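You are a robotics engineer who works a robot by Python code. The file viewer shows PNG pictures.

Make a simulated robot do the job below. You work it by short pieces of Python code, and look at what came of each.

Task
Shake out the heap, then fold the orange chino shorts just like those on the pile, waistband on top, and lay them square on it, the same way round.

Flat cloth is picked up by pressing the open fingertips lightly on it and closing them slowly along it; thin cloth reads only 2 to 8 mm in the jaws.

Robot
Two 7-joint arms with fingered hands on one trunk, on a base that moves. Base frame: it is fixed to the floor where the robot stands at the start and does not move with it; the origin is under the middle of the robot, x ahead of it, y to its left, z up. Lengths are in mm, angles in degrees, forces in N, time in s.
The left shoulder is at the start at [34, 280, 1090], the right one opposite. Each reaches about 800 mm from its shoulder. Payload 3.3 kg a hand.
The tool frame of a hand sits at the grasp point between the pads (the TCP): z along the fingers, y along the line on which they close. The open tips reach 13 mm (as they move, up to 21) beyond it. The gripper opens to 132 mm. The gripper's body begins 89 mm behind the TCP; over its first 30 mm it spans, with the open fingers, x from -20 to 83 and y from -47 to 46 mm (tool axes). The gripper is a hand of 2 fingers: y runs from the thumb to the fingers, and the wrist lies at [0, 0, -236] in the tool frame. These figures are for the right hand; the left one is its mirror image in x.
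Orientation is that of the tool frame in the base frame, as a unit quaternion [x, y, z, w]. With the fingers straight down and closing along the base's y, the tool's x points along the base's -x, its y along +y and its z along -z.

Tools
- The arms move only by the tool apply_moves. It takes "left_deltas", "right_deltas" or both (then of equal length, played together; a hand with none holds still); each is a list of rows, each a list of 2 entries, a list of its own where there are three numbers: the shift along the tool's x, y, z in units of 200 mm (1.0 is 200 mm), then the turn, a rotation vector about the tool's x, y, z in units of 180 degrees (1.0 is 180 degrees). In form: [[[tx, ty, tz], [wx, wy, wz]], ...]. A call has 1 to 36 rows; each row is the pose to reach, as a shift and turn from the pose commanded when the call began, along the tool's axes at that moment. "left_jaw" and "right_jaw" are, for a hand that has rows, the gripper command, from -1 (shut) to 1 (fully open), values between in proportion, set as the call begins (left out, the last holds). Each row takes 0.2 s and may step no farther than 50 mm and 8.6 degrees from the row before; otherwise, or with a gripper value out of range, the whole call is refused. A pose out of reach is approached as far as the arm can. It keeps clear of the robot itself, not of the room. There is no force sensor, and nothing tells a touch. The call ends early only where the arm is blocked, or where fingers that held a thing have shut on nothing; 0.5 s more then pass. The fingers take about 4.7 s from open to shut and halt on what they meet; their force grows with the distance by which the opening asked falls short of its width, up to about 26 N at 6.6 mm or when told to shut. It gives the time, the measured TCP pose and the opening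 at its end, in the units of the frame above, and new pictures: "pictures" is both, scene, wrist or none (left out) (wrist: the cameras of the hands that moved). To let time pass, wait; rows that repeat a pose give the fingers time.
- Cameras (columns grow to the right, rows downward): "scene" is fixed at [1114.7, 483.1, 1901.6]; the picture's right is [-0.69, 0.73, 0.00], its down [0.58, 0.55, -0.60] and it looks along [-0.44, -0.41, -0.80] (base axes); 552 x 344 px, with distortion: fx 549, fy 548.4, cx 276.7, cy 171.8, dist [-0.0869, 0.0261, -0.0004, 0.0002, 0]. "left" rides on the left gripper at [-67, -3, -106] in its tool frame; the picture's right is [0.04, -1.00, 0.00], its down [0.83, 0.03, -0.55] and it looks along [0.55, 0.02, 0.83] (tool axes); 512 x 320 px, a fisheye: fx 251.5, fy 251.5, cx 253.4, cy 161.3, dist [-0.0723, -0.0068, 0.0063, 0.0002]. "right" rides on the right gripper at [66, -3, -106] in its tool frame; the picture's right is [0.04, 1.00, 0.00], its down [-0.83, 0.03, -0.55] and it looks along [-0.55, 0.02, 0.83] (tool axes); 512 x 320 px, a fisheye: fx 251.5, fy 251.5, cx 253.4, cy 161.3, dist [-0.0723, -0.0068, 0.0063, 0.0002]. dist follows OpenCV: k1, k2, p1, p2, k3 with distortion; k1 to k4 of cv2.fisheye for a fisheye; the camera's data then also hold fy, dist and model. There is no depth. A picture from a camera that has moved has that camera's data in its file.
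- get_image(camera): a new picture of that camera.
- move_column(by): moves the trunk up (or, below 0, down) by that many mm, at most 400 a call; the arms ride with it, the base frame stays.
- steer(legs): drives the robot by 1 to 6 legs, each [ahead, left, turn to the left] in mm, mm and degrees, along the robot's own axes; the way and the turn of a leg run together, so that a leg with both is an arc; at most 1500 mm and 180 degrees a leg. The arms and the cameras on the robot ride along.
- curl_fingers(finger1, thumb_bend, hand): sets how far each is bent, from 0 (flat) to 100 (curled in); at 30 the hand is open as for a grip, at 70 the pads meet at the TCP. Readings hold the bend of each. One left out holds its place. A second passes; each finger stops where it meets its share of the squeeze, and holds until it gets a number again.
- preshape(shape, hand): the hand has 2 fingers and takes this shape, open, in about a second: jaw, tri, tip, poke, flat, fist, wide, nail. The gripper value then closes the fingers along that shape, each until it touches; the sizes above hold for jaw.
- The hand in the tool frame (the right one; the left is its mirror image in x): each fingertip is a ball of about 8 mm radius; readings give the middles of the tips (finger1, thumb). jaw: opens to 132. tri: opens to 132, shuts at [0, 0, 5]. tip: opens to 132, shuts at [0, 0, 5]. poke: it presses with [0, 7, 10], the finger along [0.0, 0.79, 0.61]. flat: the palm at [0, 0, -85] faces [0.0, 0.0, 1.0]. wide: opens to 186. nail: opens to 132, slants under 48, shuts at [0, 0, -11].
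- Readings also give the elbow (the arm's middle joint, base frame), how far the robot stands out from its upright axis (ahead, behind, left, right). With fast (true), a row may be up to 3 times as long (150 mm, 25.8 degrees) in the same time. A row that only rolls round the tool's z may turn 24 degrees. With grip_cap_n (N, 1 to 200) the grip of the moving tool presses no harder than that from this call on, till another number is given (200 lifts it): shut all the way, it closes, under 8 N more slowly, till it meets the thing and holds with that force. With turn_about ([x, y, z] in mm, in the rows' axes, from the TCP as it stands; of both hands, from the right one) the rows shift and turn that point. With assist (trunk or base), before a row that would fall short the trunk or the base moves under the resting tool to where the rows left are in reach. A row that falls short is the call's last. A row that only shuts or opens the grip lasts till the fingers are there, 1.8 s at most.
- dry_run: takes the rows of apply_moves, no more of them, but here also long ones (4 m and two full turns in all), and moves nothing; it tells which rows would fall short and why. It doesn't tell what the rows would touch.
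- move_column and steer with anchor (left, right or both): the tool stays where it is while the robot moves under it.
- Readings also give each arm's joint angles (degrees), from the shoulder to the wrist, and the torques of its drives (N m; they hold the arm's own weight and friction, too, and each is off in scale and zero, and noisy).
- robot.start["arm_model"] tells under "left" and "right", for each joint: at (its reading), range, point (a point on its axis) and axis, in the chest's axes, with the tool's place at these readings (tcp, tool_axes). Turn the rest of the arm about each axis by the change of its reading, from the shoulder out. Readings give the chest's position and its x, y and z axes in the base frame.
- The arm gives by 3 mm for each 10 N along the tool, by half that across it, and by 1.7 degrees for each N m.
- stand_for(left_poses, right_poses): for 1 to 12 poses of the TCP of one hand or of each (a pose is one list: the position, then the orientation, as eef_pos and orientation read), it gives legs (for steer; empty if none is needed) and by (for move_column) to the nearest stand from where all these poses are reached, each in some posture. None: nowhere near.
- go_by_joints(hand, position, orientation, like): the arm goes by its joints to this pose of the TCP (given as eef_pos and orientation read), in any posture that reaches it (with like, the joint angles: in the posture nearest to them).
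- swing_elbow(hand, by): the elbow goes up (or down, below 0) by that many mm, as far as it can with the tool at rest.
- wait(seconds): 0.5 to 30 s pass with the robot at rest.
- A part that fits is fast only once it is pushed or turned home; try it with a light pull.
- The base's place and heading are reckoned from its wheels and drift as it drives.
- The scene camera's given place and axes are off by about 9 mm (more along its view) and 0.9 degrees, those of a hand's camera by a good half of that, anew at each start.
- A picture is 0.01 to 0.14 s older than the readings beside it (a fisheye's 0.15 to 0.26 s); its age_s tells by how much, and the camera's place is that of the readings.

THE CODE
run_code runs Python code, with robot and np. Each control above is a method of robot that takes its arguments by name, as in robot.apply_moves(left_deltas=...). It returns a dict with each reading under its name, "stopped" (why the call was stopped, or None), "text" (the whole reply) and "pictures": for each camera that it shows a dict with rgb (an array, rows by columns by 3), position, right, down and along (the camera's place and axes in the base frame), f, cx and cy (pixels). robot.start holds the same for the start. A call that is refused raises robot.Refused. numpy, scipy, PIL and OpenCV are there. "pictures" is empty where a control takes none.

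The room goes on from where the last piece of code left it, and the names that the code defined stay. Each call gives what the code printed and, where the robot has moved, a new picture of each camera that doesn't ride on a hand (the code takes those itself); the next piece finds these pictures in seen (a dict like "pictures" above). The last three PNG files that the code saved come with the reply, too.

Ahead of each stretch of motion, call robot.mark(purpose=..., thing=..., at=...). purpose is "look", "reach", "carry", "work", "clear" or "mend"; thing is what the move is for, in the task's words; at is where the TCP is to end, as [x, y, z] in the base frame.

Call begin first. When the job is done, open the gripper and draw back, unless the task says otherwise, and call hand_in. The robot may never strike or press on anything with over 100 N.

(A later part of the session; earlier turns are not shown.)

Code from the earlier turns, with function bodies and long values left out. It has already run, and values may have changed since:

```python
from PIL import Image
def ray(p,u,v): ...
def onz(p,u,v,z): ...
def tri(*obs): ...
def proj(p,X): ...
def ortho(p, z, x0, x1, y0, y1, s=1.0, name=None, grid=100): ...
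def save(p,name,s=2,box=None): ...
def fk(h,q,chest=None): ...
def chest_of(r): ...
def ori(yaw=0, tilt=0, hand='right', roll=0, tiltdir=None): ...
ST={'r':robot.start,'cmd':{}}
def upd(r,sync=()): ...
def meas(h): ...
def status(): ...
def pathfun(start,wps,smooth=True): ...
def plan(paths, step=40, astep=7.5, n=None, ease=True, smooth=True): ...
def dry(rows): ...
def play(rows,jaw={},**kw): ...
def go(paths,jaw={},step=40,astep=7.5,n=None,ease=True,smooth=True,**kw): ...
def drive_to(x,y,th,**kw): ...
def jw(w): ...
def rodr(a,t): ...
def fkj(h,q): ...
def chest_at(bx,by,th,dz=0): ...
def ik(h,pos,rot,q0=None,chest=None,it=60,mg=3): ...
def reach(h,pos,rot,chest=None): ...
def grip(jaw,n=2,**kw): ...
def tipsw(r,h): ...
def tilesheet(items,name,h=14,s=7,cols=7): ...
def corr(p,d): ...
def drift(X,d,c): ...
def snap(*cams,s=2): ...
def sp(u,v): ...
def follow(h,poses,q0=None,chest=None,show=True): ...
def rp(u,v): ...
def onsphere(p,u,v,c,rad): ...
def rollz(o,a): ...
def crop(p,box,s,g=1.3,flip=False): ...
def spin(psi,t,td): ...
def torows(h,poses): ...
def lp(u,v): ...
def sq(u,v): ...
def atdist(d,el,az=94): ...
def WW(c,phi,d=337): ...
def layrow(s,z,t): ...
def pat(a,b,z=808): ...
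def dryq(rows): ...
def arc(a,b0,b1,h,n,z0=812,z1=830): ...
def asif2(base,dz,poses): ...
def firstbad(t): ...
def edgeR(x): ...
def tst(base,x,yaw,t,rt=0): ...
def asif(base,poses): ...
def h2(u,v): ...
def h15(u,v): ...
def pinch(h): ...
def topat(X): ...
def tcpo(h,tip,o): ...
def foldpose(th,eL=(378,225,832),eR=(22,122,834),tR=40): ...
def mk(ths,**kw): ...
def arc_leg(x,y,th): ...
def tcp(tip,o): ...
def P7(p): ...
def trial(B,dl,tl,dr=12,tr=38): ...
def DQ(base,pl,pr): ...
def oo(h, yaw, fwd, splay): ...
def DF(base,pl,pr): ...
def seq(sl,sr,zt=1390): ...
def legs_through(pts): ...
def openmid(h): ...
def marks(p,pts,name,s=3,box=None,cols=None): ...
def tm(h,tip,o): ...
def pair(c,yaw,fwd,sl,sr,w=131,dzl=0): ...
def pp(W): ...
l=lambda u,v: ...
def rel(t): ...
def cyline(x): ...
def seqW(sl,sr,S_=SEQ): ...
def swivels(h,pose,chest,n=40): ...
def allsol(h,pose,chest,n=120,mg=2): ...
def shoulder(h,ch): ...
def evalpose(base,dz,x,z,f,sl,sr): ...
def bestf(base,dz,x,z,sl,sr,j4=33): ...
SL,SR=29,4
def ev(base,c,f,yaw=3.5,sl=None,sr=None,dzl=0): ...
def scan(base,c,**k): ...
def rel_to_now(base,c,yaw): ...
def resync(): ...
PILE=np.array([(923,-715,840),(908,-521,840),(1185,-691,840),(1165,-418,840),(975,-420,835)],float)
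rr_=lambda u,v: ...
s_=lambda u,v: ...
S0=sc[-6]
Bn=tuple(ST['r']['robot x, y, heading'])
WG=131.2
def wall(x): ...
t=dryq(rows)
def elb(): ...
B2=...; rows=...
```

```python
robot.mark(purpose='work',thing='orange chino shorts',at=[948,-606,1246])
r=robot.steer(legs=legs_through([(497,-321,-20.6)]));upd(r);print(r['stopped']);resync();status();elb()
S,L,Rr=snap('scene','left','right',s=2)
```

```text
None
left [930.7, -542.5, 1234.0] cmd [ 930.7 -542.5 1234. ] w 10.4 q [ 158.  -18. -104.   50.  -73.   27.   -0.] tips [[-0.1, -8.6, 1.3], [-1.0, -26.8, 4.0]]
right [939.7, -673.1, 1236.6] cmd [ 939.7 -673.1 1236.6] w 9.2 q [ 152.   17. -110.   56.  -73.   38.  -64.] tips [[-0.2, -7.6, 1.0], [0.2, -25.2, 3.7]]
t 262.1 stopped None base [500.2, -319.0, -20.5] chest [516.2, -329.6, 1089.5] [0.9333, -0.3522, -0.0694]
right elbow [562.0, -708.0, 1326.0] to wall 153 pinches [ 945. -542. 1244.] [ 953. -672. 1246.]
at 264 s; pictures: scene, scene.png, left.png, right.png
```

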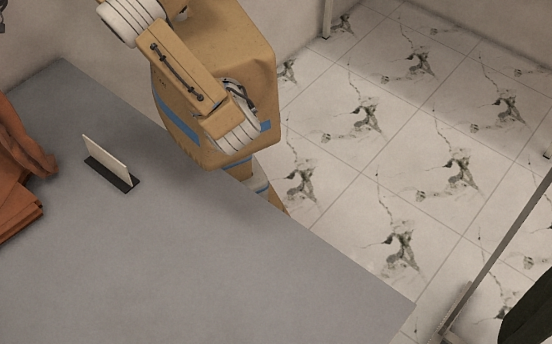

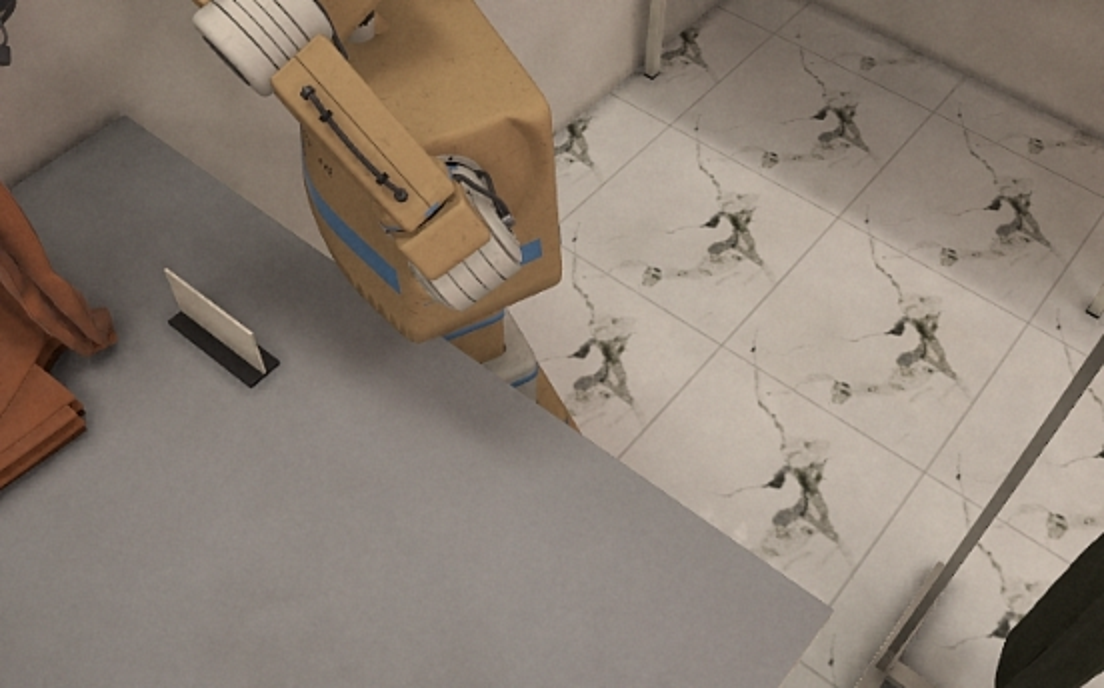

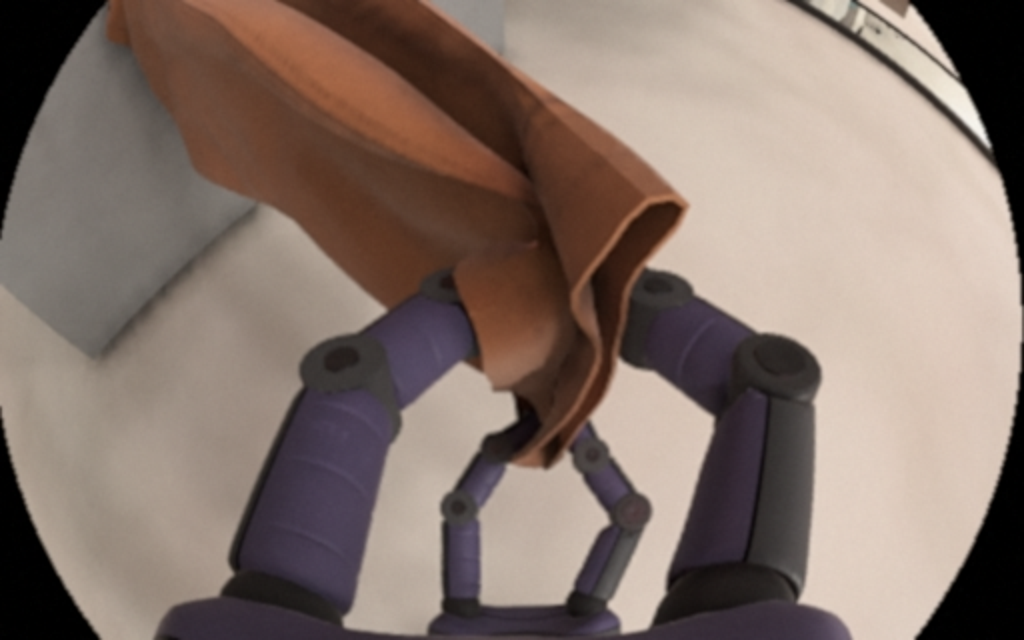

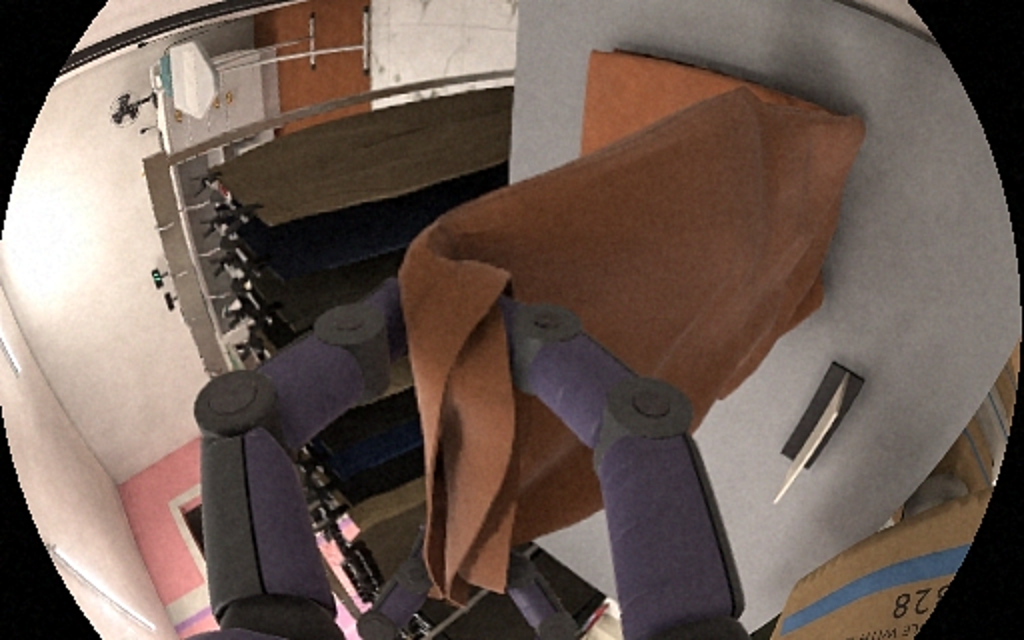

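```python
Bn=tuple(ST['r']['robot x, y, heading'])
rows=plan(pp([((1030,-602,1225),4,51,SL,SR,WG),((1110,-596,1200),4.5,61,SL,SR,WG)]),step=22,astep=5);t=dryq(rows);print(len(rows['left']),t)
if 'short' not in t:
    robot.mark(purpose='work',thing='orange chino shorts',at=[1175,-592,1100])
    play(rows);status();elb()
S,L,Rr=snap('scene','left','right',s=2)
```

```text
10 every row is in reach
left [1093.0, -530.6, 1185.3] cmd [1093.9 -530.3 1185.7] w 10.4 q [ 142.   -8. -115.   61.  -56.   -2.   -6.] tips [[-0.4, -8.5, 0.0], [-1.0, -26.8, 4.0]]
right [1104.4, -661.4, 1187.7] cmd [1104.3 -662.2 1187.6] w 9.2 q [ 130.   11. -106.   47.  -45.   17.  -63.] tips [[-0.2, -7.6, 1.0], [0.2, -25.2, 3.7]]
t 266.3 stopped None base [500.1, -319.0, -20.5] chest [517.0, -329.4, 1089.5] [0.9332, -0.3523, -0.0702]
right elbow [646.0, -708.0, 1255.0] to wall 148 pinches [1103. -530. 1200.] [1114. -660. 1201.]
at 267 s; pictures: scene, scene.png, left.png, right.png
```

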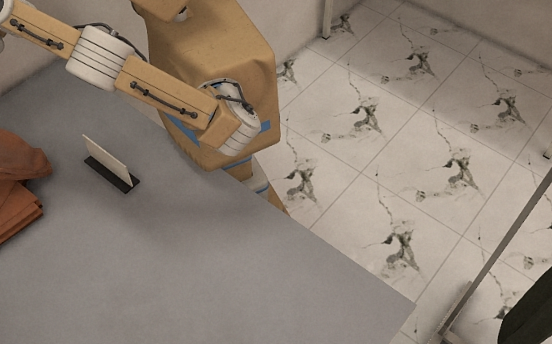

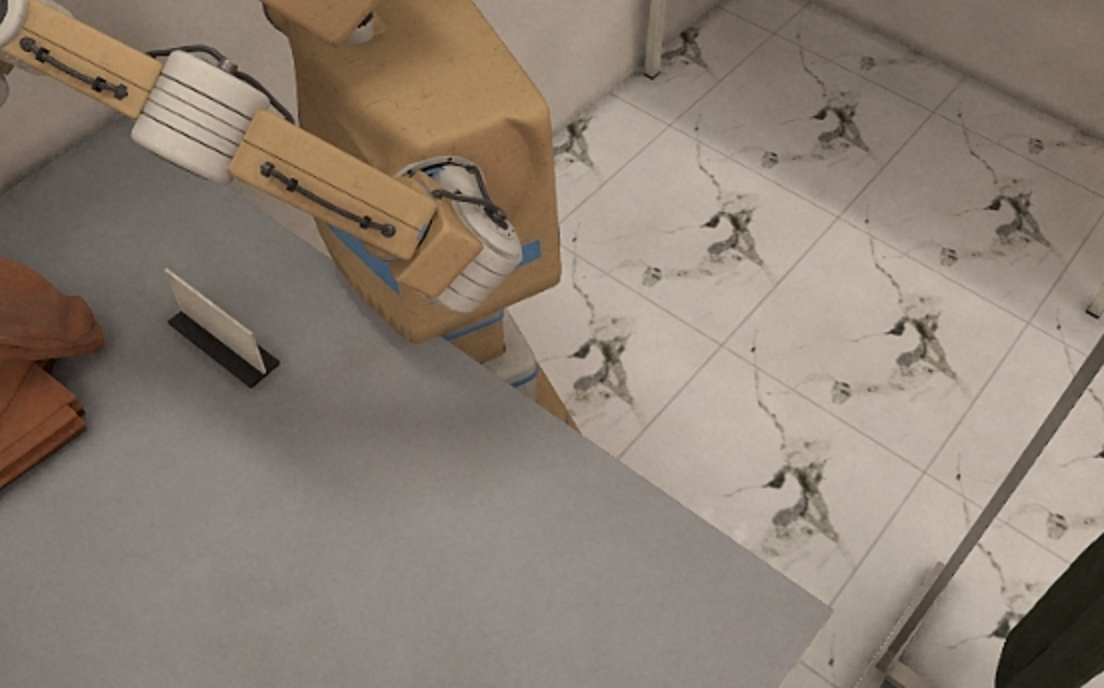

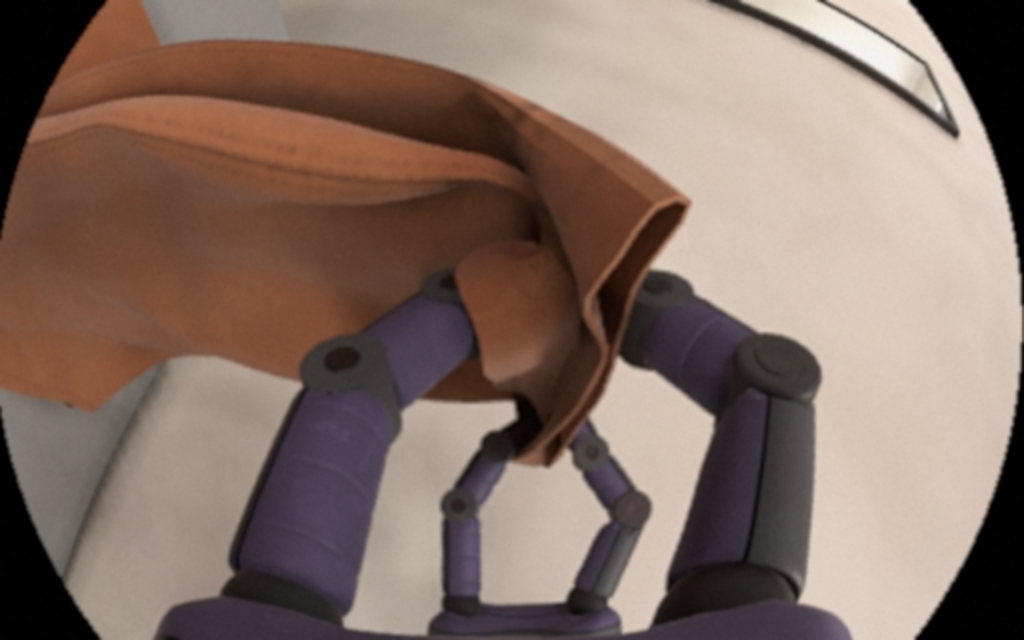

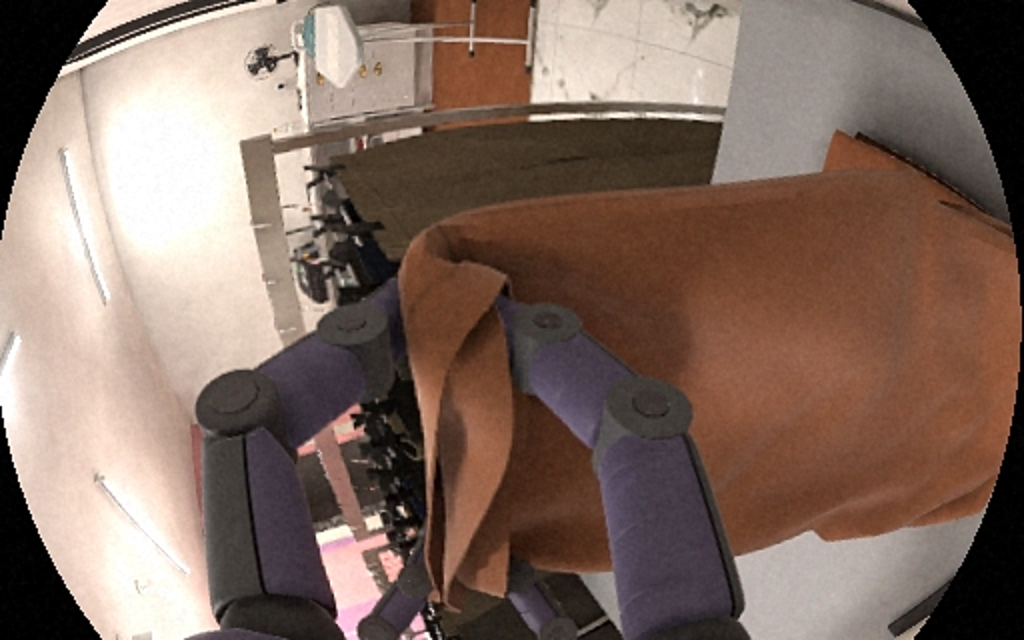

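```python
marks(S,PILE,'s.png',8,(0,110,70,240));marks(L,PILE,'l.png',7,(0,130,130,250))
print('inner hem',onz(L,95/2,410/2,850).round(),'pile corner',onz(L,68/2,404/2,840).round())
for u,v in((103,343),(82,298),(20,263),(60,360)): print(onz(S,u/2,v/2,850).round())
```

```text
inner hem [ 932. -735.  850.] pile corner [ 918. -708.  840.]
[ 901. -452.  850.]
[ 880. -532.  850.]
[ 904. -643.  850.]
[ 952. -468.  850.]
at 267 s; pictures: s.png, l.png
```

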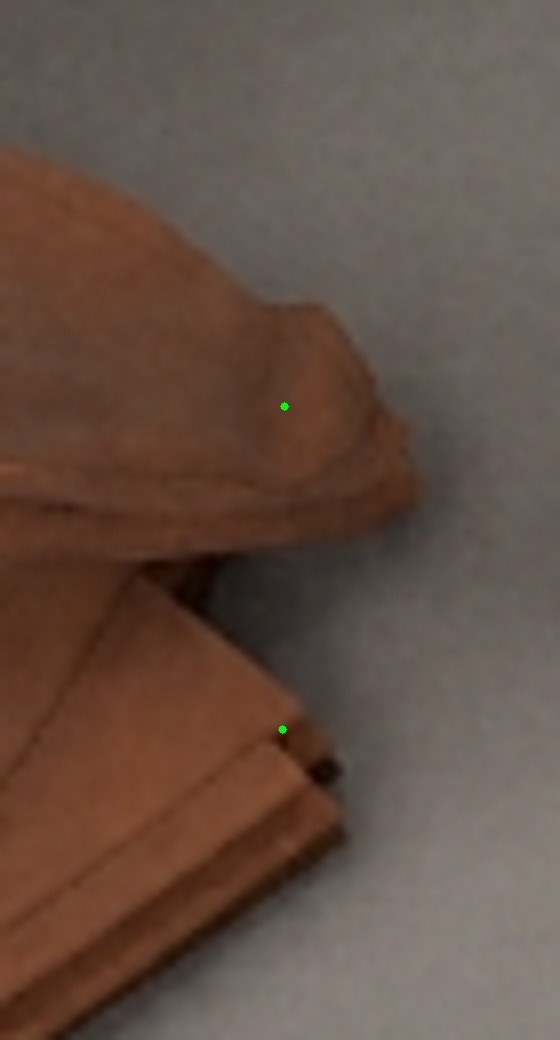

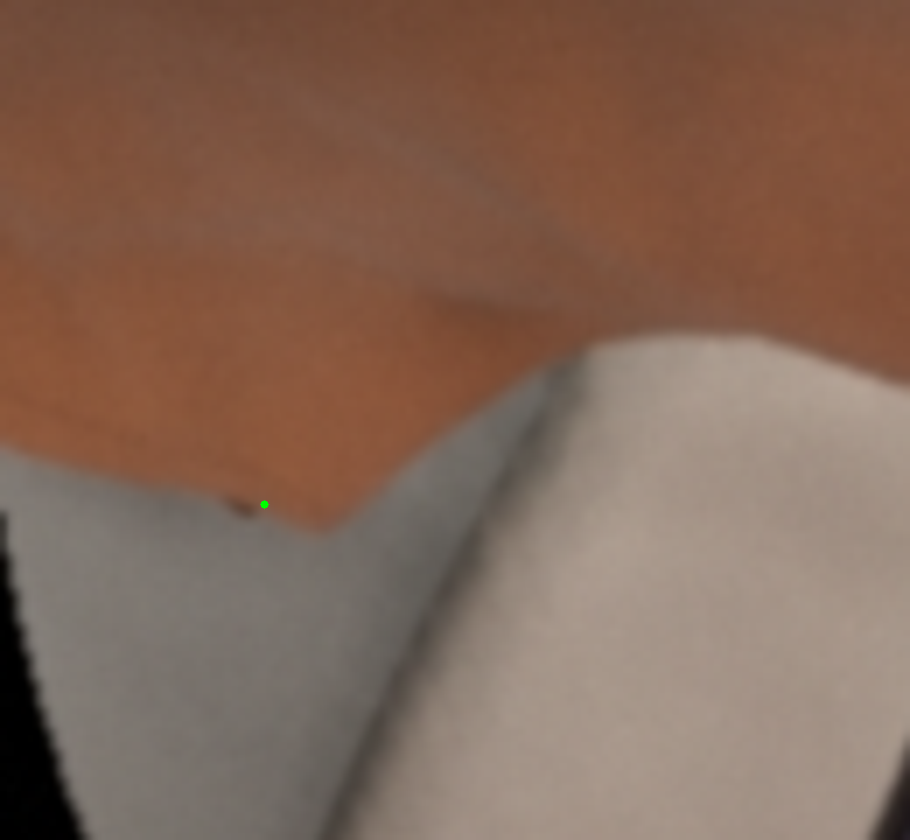

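```python
rows=plan(pp([((1135,-585,1204),2,66,SL,SR,WG,8),((1172,-570,1207),0,73,SL,SR,WG,14)]),step=16,astep=4);t=dryq(rows);print(len(rows['left']),t)
if 'short' not in t:
    play(rows);status();elb()
S,L,Rr=snap('scene','left','right',s=2)
marks(S,PILE,'s.png',8,(0,110,70,240))
```

```text
7 every row is in reach
left [1163.7, -502.6, 1196.1] cmd [1164.4 -503.3 1197.8] w 10.4 q [ 138.    2. -122.   67.  -40.  -13.  -18.] tips [[-0.4, -8.5, 0.0], [-1.0, -26.8, 4.0]]
right [1164.3, -633.3, 1186.7] cmd [1163.9 -635.6 1185.6] w 9.2 q [ 122.    5. -105.   45.  -32.    1.  -60.] tips [[-0.2, -7.6, 1.0], [0.2, -25.2, 3.7]]
t 268.7 stopped None base [500.1, -319.0, -20.5] chest [517.6, -329.0, 1089.5] [0.9332, -0.3523, -0.0705]
right elbow [676.0, -687.0, 1223.0] to wall 166 pinches [1171. -503. 1212.] [1171. -633. 1202.]
at 270 s; pictures: scene, left.png, right.png, s.png
```

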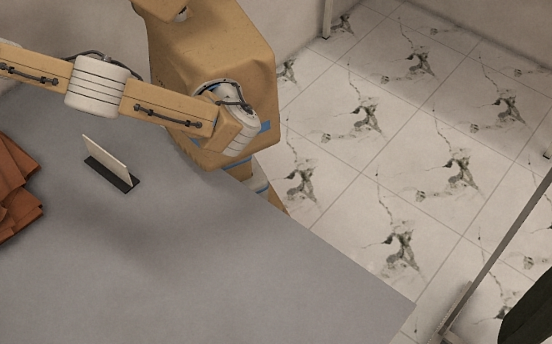

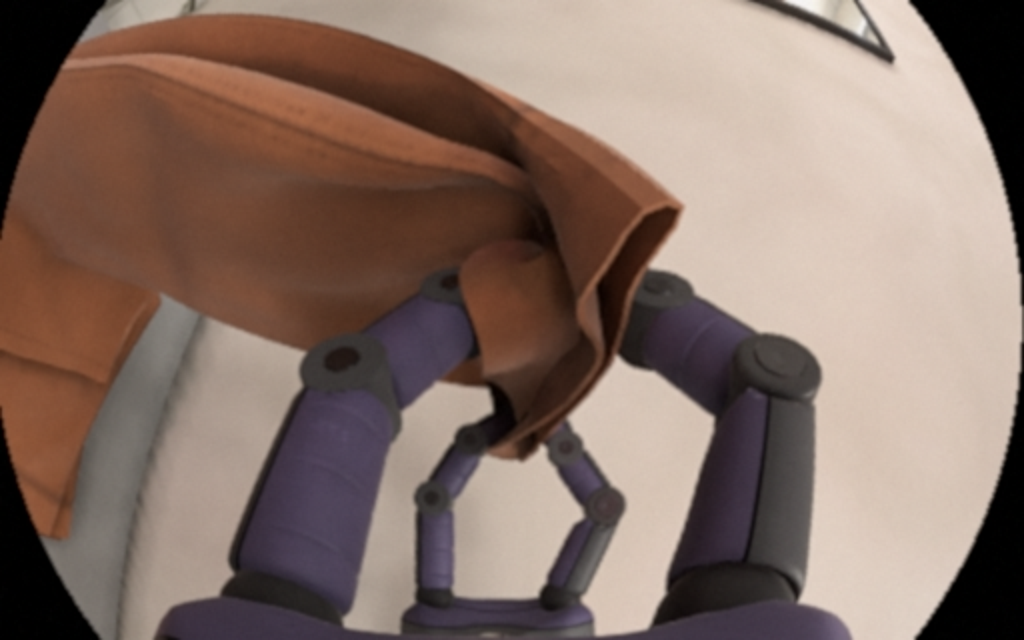

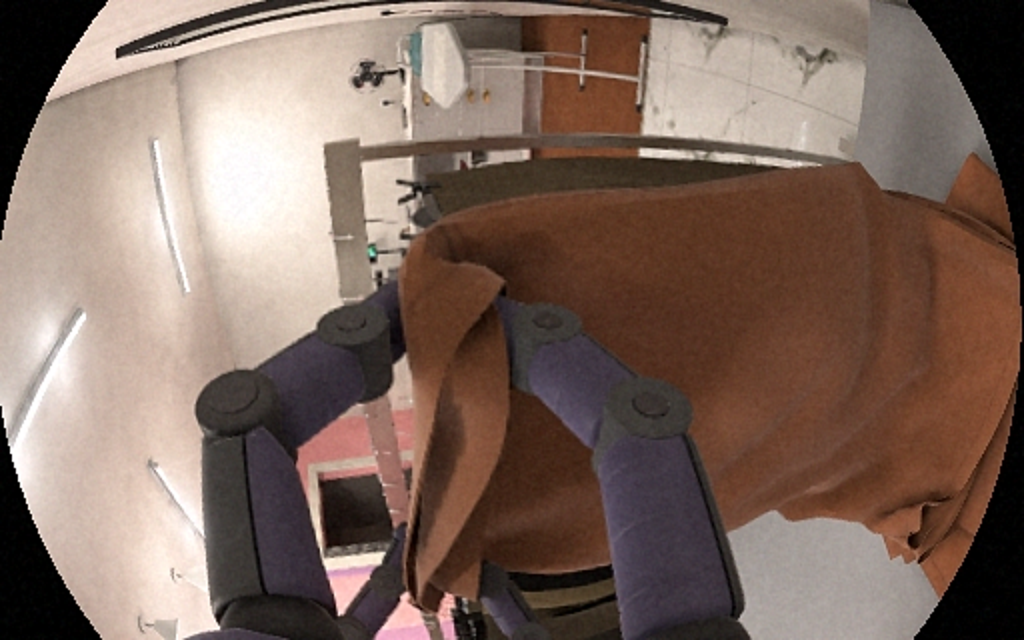

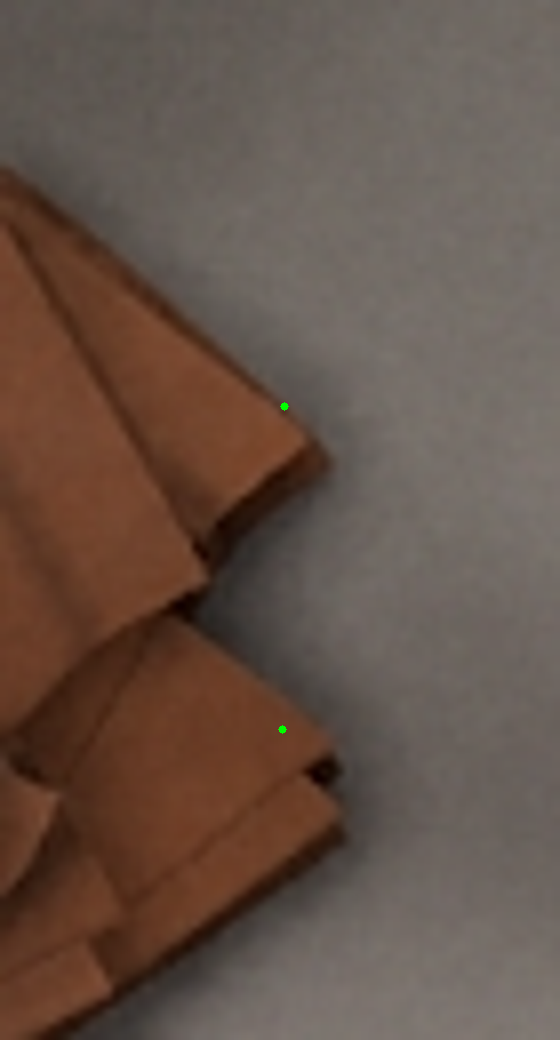

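```python
S,L,Rr=snap('scene','left','right',s=0)
a=ortho(S,835,860,1160,-740,-340,s=2.4,grid=50);b=ortho(S0,835,860,1160,-740,-340,s=2.4,grid=50)
Image.fromarray(np.vstack([a[120:],b[120:]])).save('o1.png')
ortho(L,840,880,1300,-800,-380,s=2.2,name='o2.png',grid=50)
ortho(Rr,840,950,1370,-760,-300,s=2.2,name='o3.png',grid=50)
```

```text
at 270 s; pictures: o1.png, o2.png, o3.png
```

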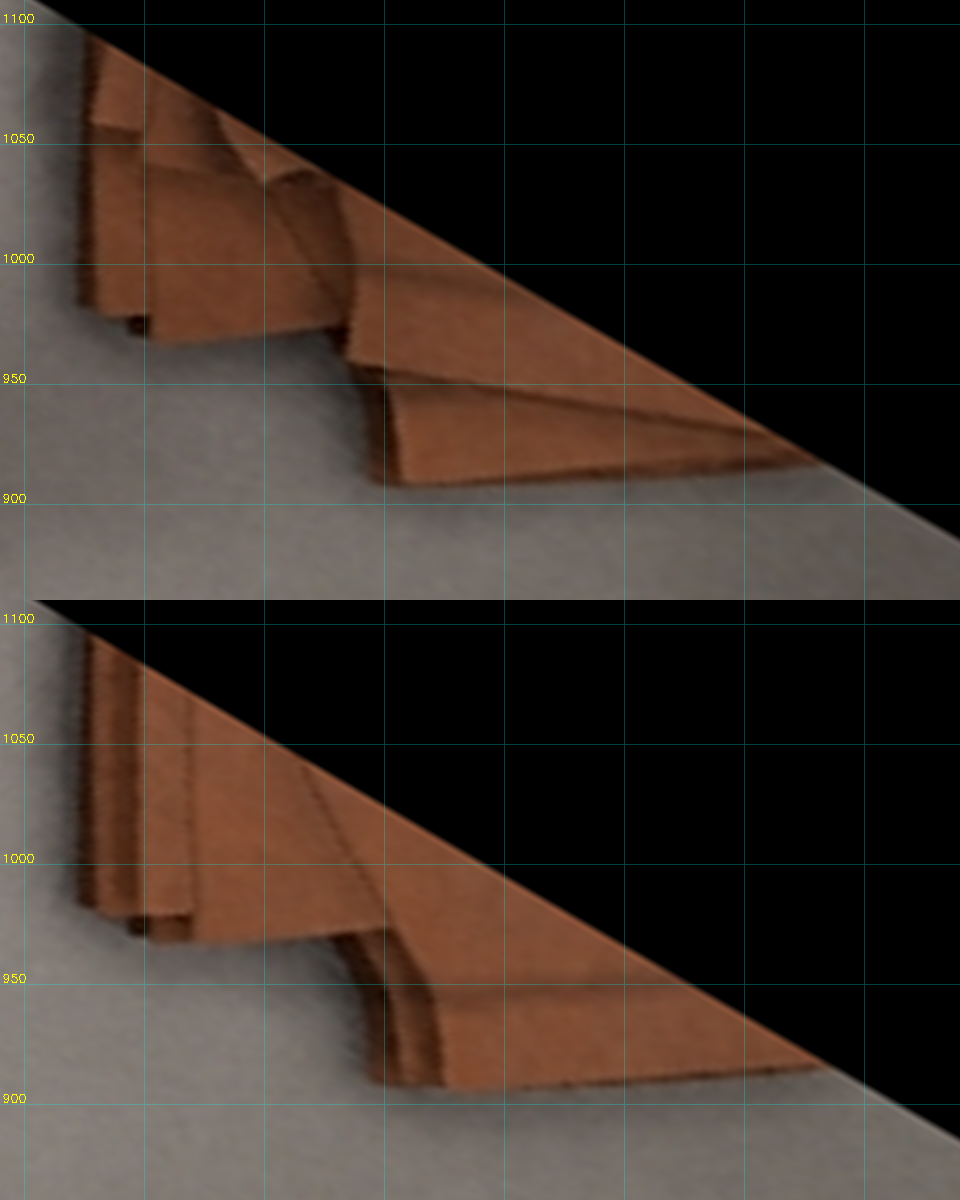

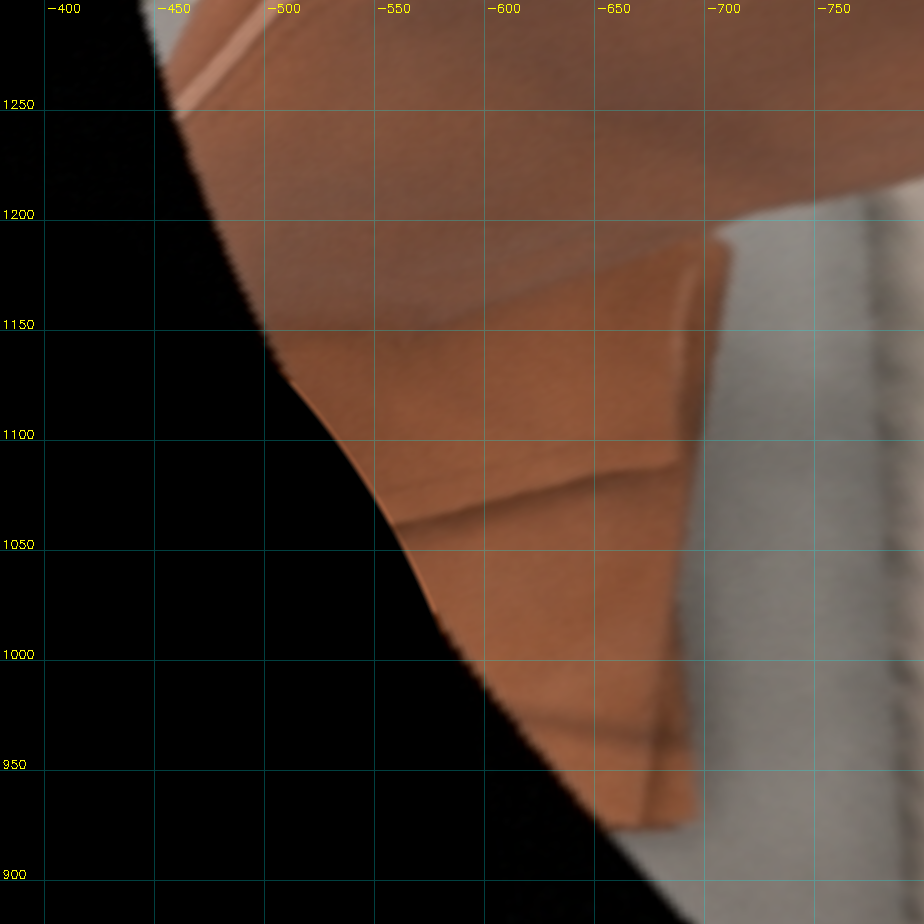

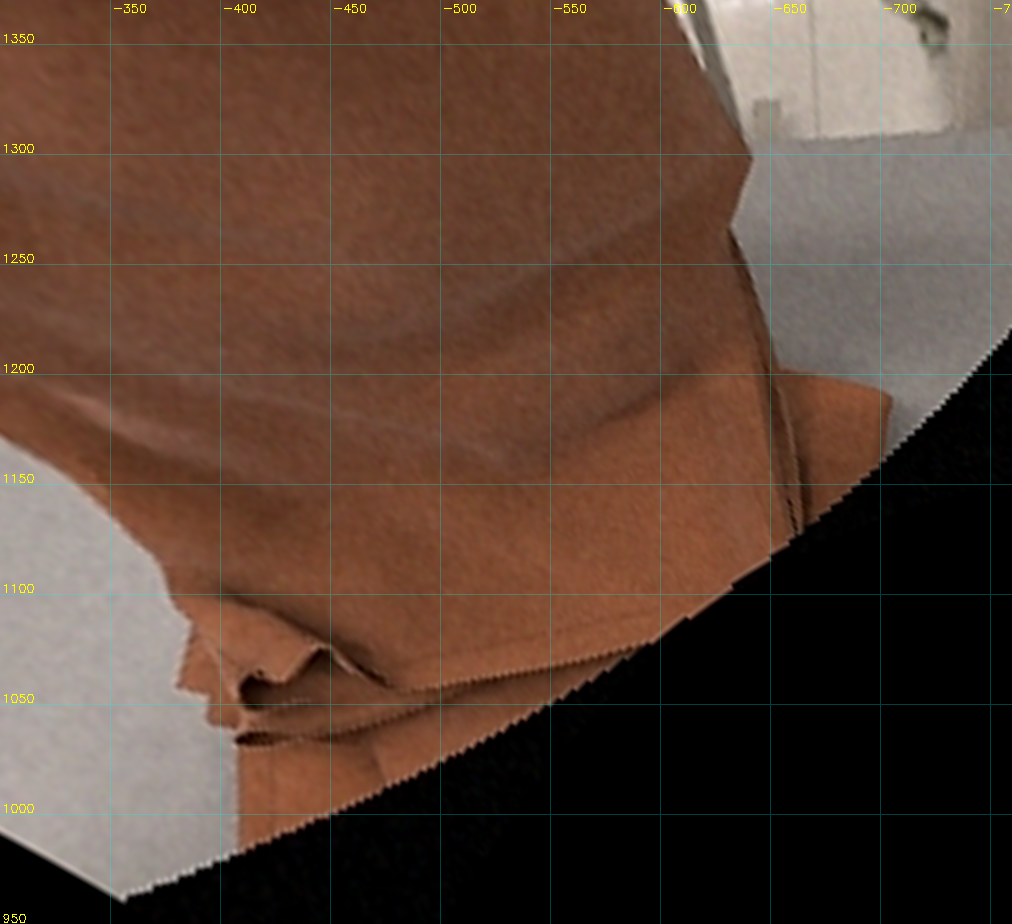

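```python
for c,y,sl,sr in[((1120,-560,1280),0,28,5),((1040,-520,1330),-8,25,9)]: scan(Bn,c,yaw=y,sl=sl,sr=sr)
rows=plan(pp([((1120,-562,1280),-1,76,28,5,WG,10),((1020,-520,1335),-12,72,24,11,WG,6)]),step=30,astep=6);t=dryq(rows);print(len(rows['left']),t)
for h in rows: follow(h,rows[h])
```

```text
(1120, -560, 1280) [(60, 243, 15, 37), (64, 235, 20, 48), (68, 193, 38, 55), (72, 167, 49, 61), (76, 148, 57, 66)]
(1040, -520, 1330) [(52, 282, 19, 28), (56, 273, 24, 44), (60, 230, 41, 55), (64, 201, 54, 63), (68, 180, 63, 70)]
10 every row is in reach
left end q [ 160.   12. -110.   83.  -53.    1.  -16.] maxerr 0.0 elbow y -168.0 -86.0
right end q [147.  15. -92.  76. -62.  -4. -36.] maxerr 0.0 elbow y -713.0 -689.0
at 270 s; pictures: scene
```

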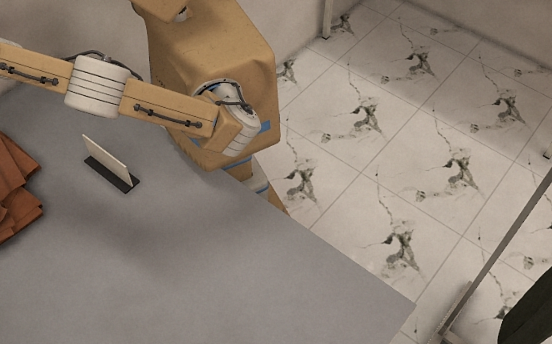

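```python
rows=plan(pp([((1132,-564,1290),-1,77,28,5,WG,10),((1020,-520,1335),-12,72,24,11,WG,6)]),step=28,astep=6);t=dryq(rows);print(len(rows['left']),t)
if 'short' not in t:
    robot.mark(purpose='mend',thing='orange chino shorts',at=[1020,-520,1335])
    play(rows);status();elb()
S,L,Rr=snap('scene','left','right',s=2)
```

```text
10 every row is in reach
left [1024.4, -451.8, 1322.3] cmd [1026.  -453.3 1321.9] w 10.4 q [ 157.   13. -103.   82.  -59.   -2.  -19.] tips [[-0.4, -8.5, 0.0], [-1.0, -26.8, 4.0]]
right [997.5, -580.2, 1318.7] cmd [ 998.2 -582.9 1317.8] w 9.2 q [148.  15. -93.  76. -62.  -4. -36.] tips [[-0.2, -7.6, 1.0], [0.2, -25.2, 3.7]]
t 272.9 stopped None base [500.1, -319.0, -20.5] chest [515.5, -327.9, 1089.8] [0.9334, -0.3524, -0.0683]
right elbow [573.0, -700.9, 1323.0] to wall 159 pinches [1032. -453. 1338.] [1005. -581. 1334.]
at 274 s; pictures: scene, scene.png, left.png, right.png
```

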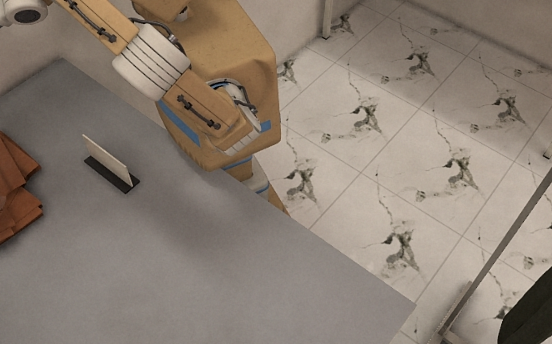

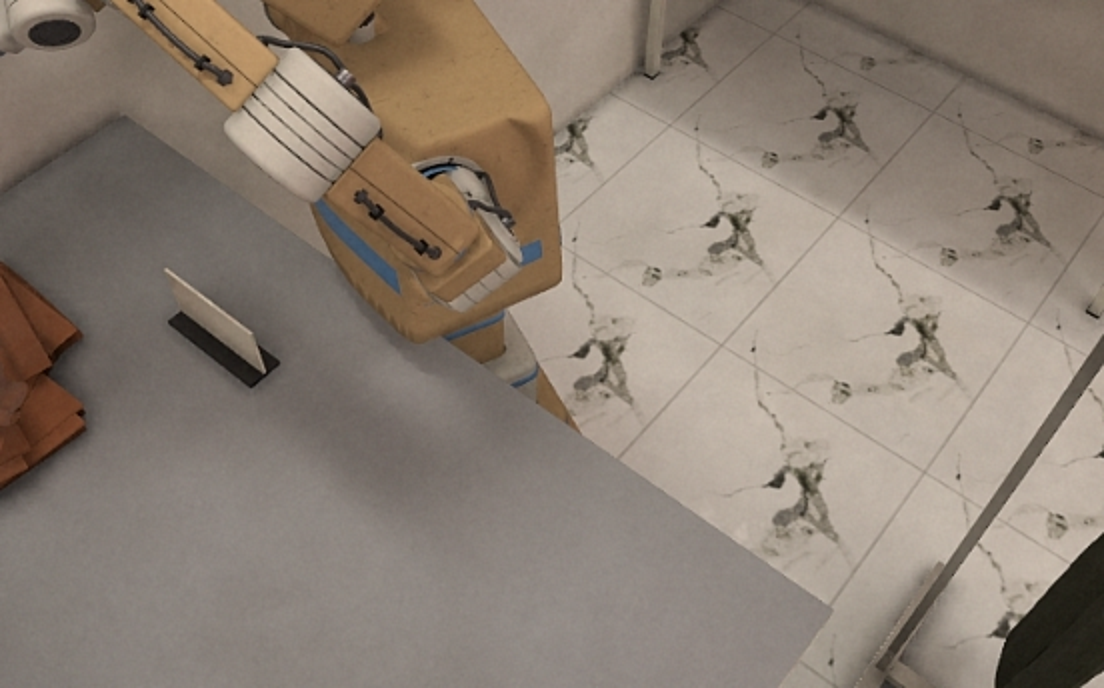

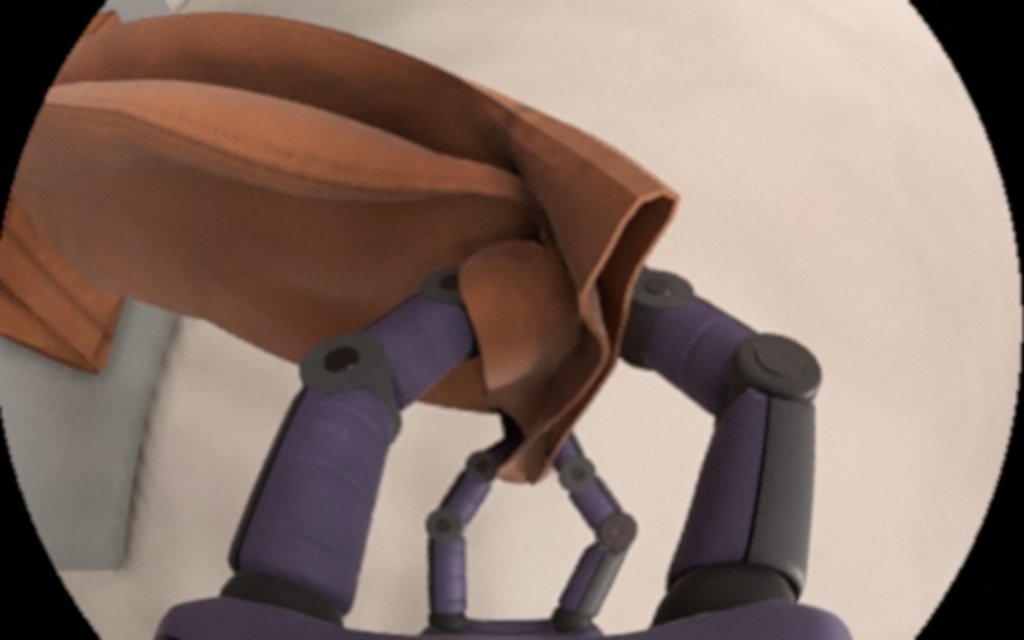

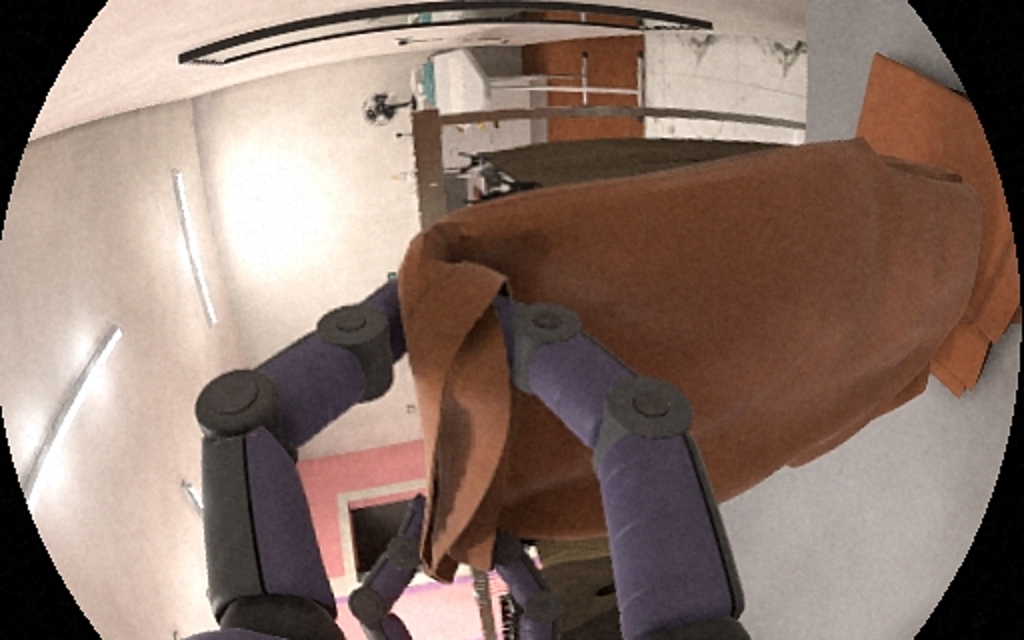

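```python
robot.mark(purpose='mend',thing='orange chino shorts',at=[1050,-228,1335])
r=robot.steer(legs=legs_through([(495,-315,10)]));upd(r);print(r['stopped']);resync();status();elb()
S,L,Rr=snap('scene','left','right',s=2)
```

```text
None
left [1014.4, -167.8, 1321.9] cmd [1014.4 -167.8 1321.9] w 10.4 q [ 157.   13. -103.   82.  -59.   -2.  -19.] tips [[-0.4, -8.5, 0.0], [-1.0, -26.8, 4.0]]
right [1055.5, -292.6, 1318.3] cmd [1055.5 -292.6 1318.3] w 9.2 q [148.  15. -93.  76. -62.  -4. -36.] tips [[-0.2, -7.6, 1.0], [0.2, -25.2, 3.7]]
t 276.8 stopped None base [492.2, -318.2, 9.2] chest [511.8, -315.4, 1089.8] [0.9843, 0.1626, -0.0689]
right elbow [748.0, -609.0, 1323.0] to wall 239 pinches [1022. -166. 1338.] [1062. -290. 1333.]
at 278 s; pictures: scene, scene.png, left.png, right.png
```

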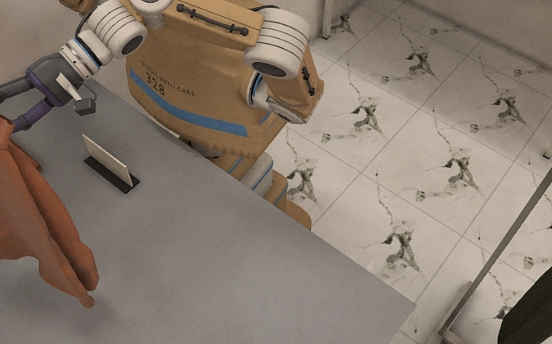

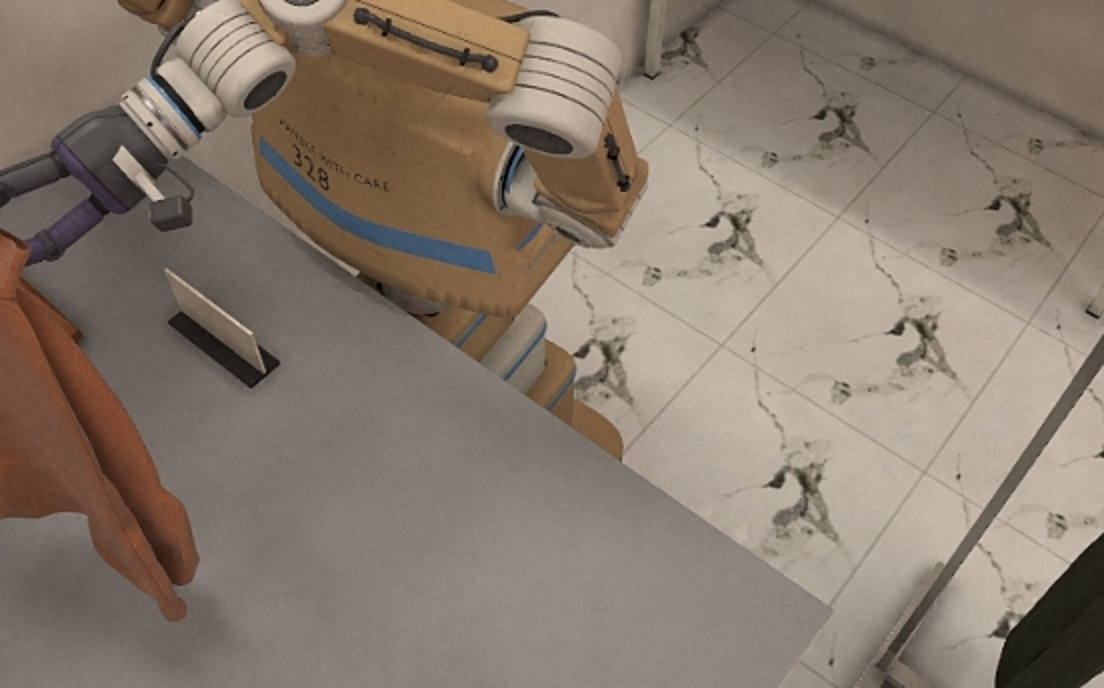

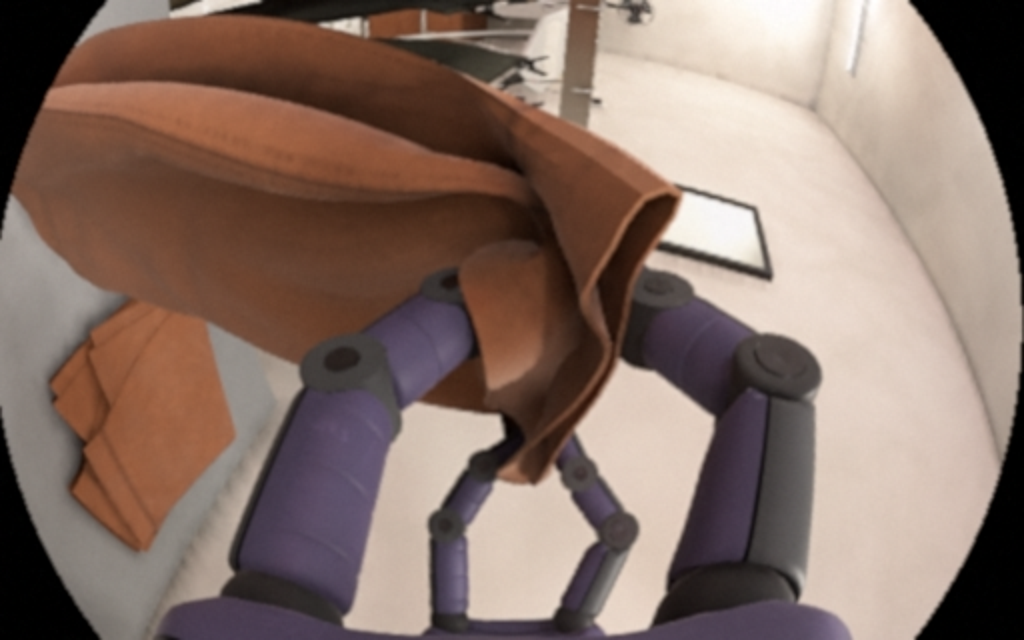

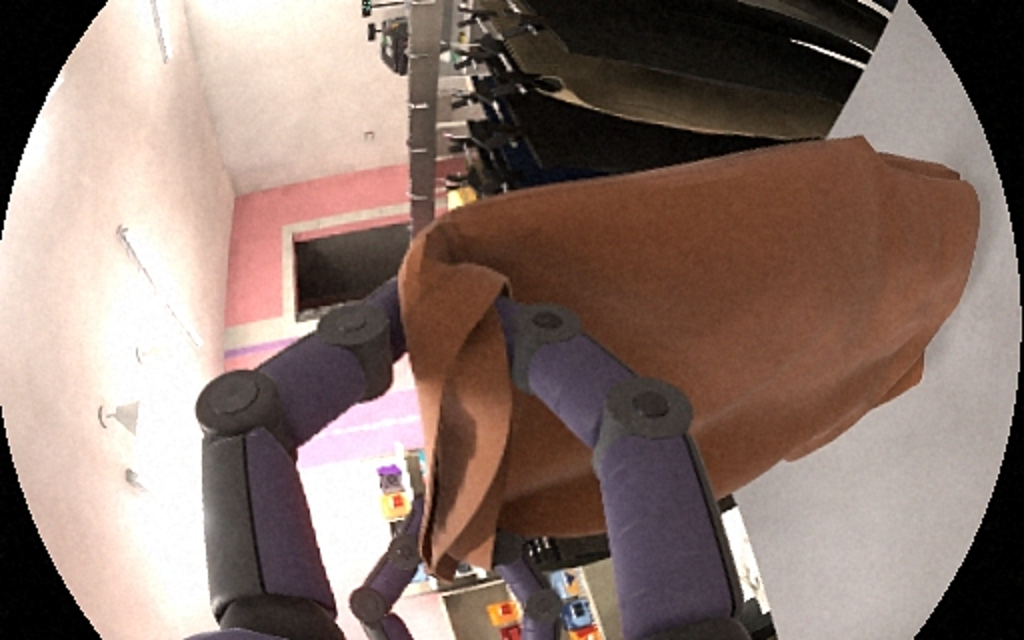

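```python
def FR(O,ang,zs):
    a=np.radians(ang);u=np.array([np.cos(a),np.sin(a),0]);n=np.array([-u[1],u[0],0]);O=np.array([O[0],O[1],zs],float)
    return dict(O=O,u=u,n=n,ang=ang)
def FW(F,uu,nn,h,yw,f,sl,sr,dzl=0): return (F['O']+F['u']*uu+F['n']*nn+[0,0,h],F['ang']+yw,f,sl,sr,WG,dzl)
def toF(F,X): d=np.array(X,float)-F['O'];return np.round([d@F['u'],d@F['n'],d[2]])
FT=FR((915,-268),9,800)
TR=[(-25,115,445,-5,50,20,16,8),(15,115,418,-5,48,20,16,8),(110,115,400,-5,52,20,16,8),(190,112,360,-4,56,20,16,8),(255,100,260,-2,55,20,16,4),(190,92,195,0,38,20,16,0),(100,88,110,0,18,20,16,0),(40,87,30,0,5,20,16,0)]
rows=plan(pp([FW(FT,*w) for w in TR]),step=40,astep=7);print(len(rows['left']),dryq(rows))
for h in rows: follow(h,rows[h])
```

```text
31 every row is in reach
left end q [ 110.   28. -111.   97.  -55.   16.  -19.] maxerr 0.0 elbow y 40.0 150.0
right end q [ 109.    1. -107.   78.  -59.   16.   -8.] maxerr 0.0 elbow y -606.0 -478.0
at 281 s; pictures: scene
```

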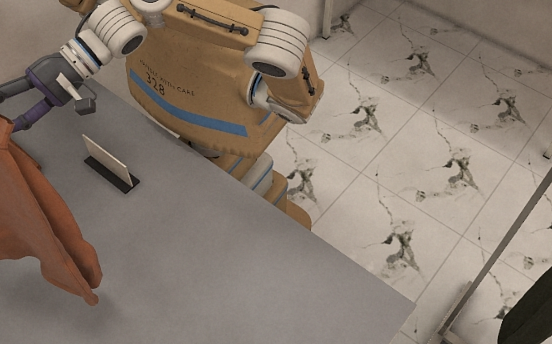

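```python
robot.mark(purpose='mend',thing='orange chino shorts',at=[940,-175,830])
w0=FW(FT,*TR[0]);mid=((930,-185,1290),8,60,22,14,WG,8)
rows=plan(pp([mid,w0]),step=25,astep=5);t=dryq(rows);print(len(rows['left']),t)
if 'short' not in t: play(rows);status()
S,L,Rr=snap('scene','left','right',s=0)
```

```text
11 every row is in reach
left [853.6, -92.6, 1236.6] cmd [ 854.2  -93.1 1237.1] w 10.4 q [159.  42. -86. 110. -75.  24. -18.] tips [[-1.1, -7.9, 0.9], [-1.0, -26.8, 4.0]]
right [863.1, -223.5, 1230.0] cmd [ 864.  -225.4 1230.9] w 9.2 q [168.  -5. -92.  84. -76.  23.   7.] tips [[-0.2, -7.6, 1.0], [0.2, -25.2, 3.7]]
t 283.6 stopped None base [492.2, -318.2, 9.1] chest [510.2, -313.6, 1089.8] [0.9845, 0.1619, -0.0677]
at 285 s; pictures: scene
```

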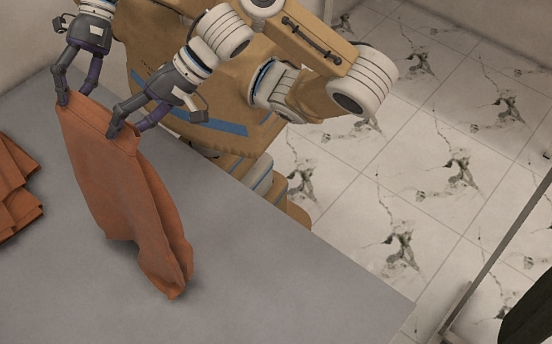

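```python
S,L,Rr=snap('scene','left','right',s=0)
save(S,'s.png',4,box=(20,60,260,320));save(Rr,'r.png',5,box=(300,20,512,240));save(L,'l.png',4,box=(0,0,260,200))
print(toF(FT,pinch('left')),toF(FT,pinch('right')))
```

```text
[-20. 182. 448.] [-32.  52. 441.]
at 286 s; pictures: s.png, r.png, l.png
```

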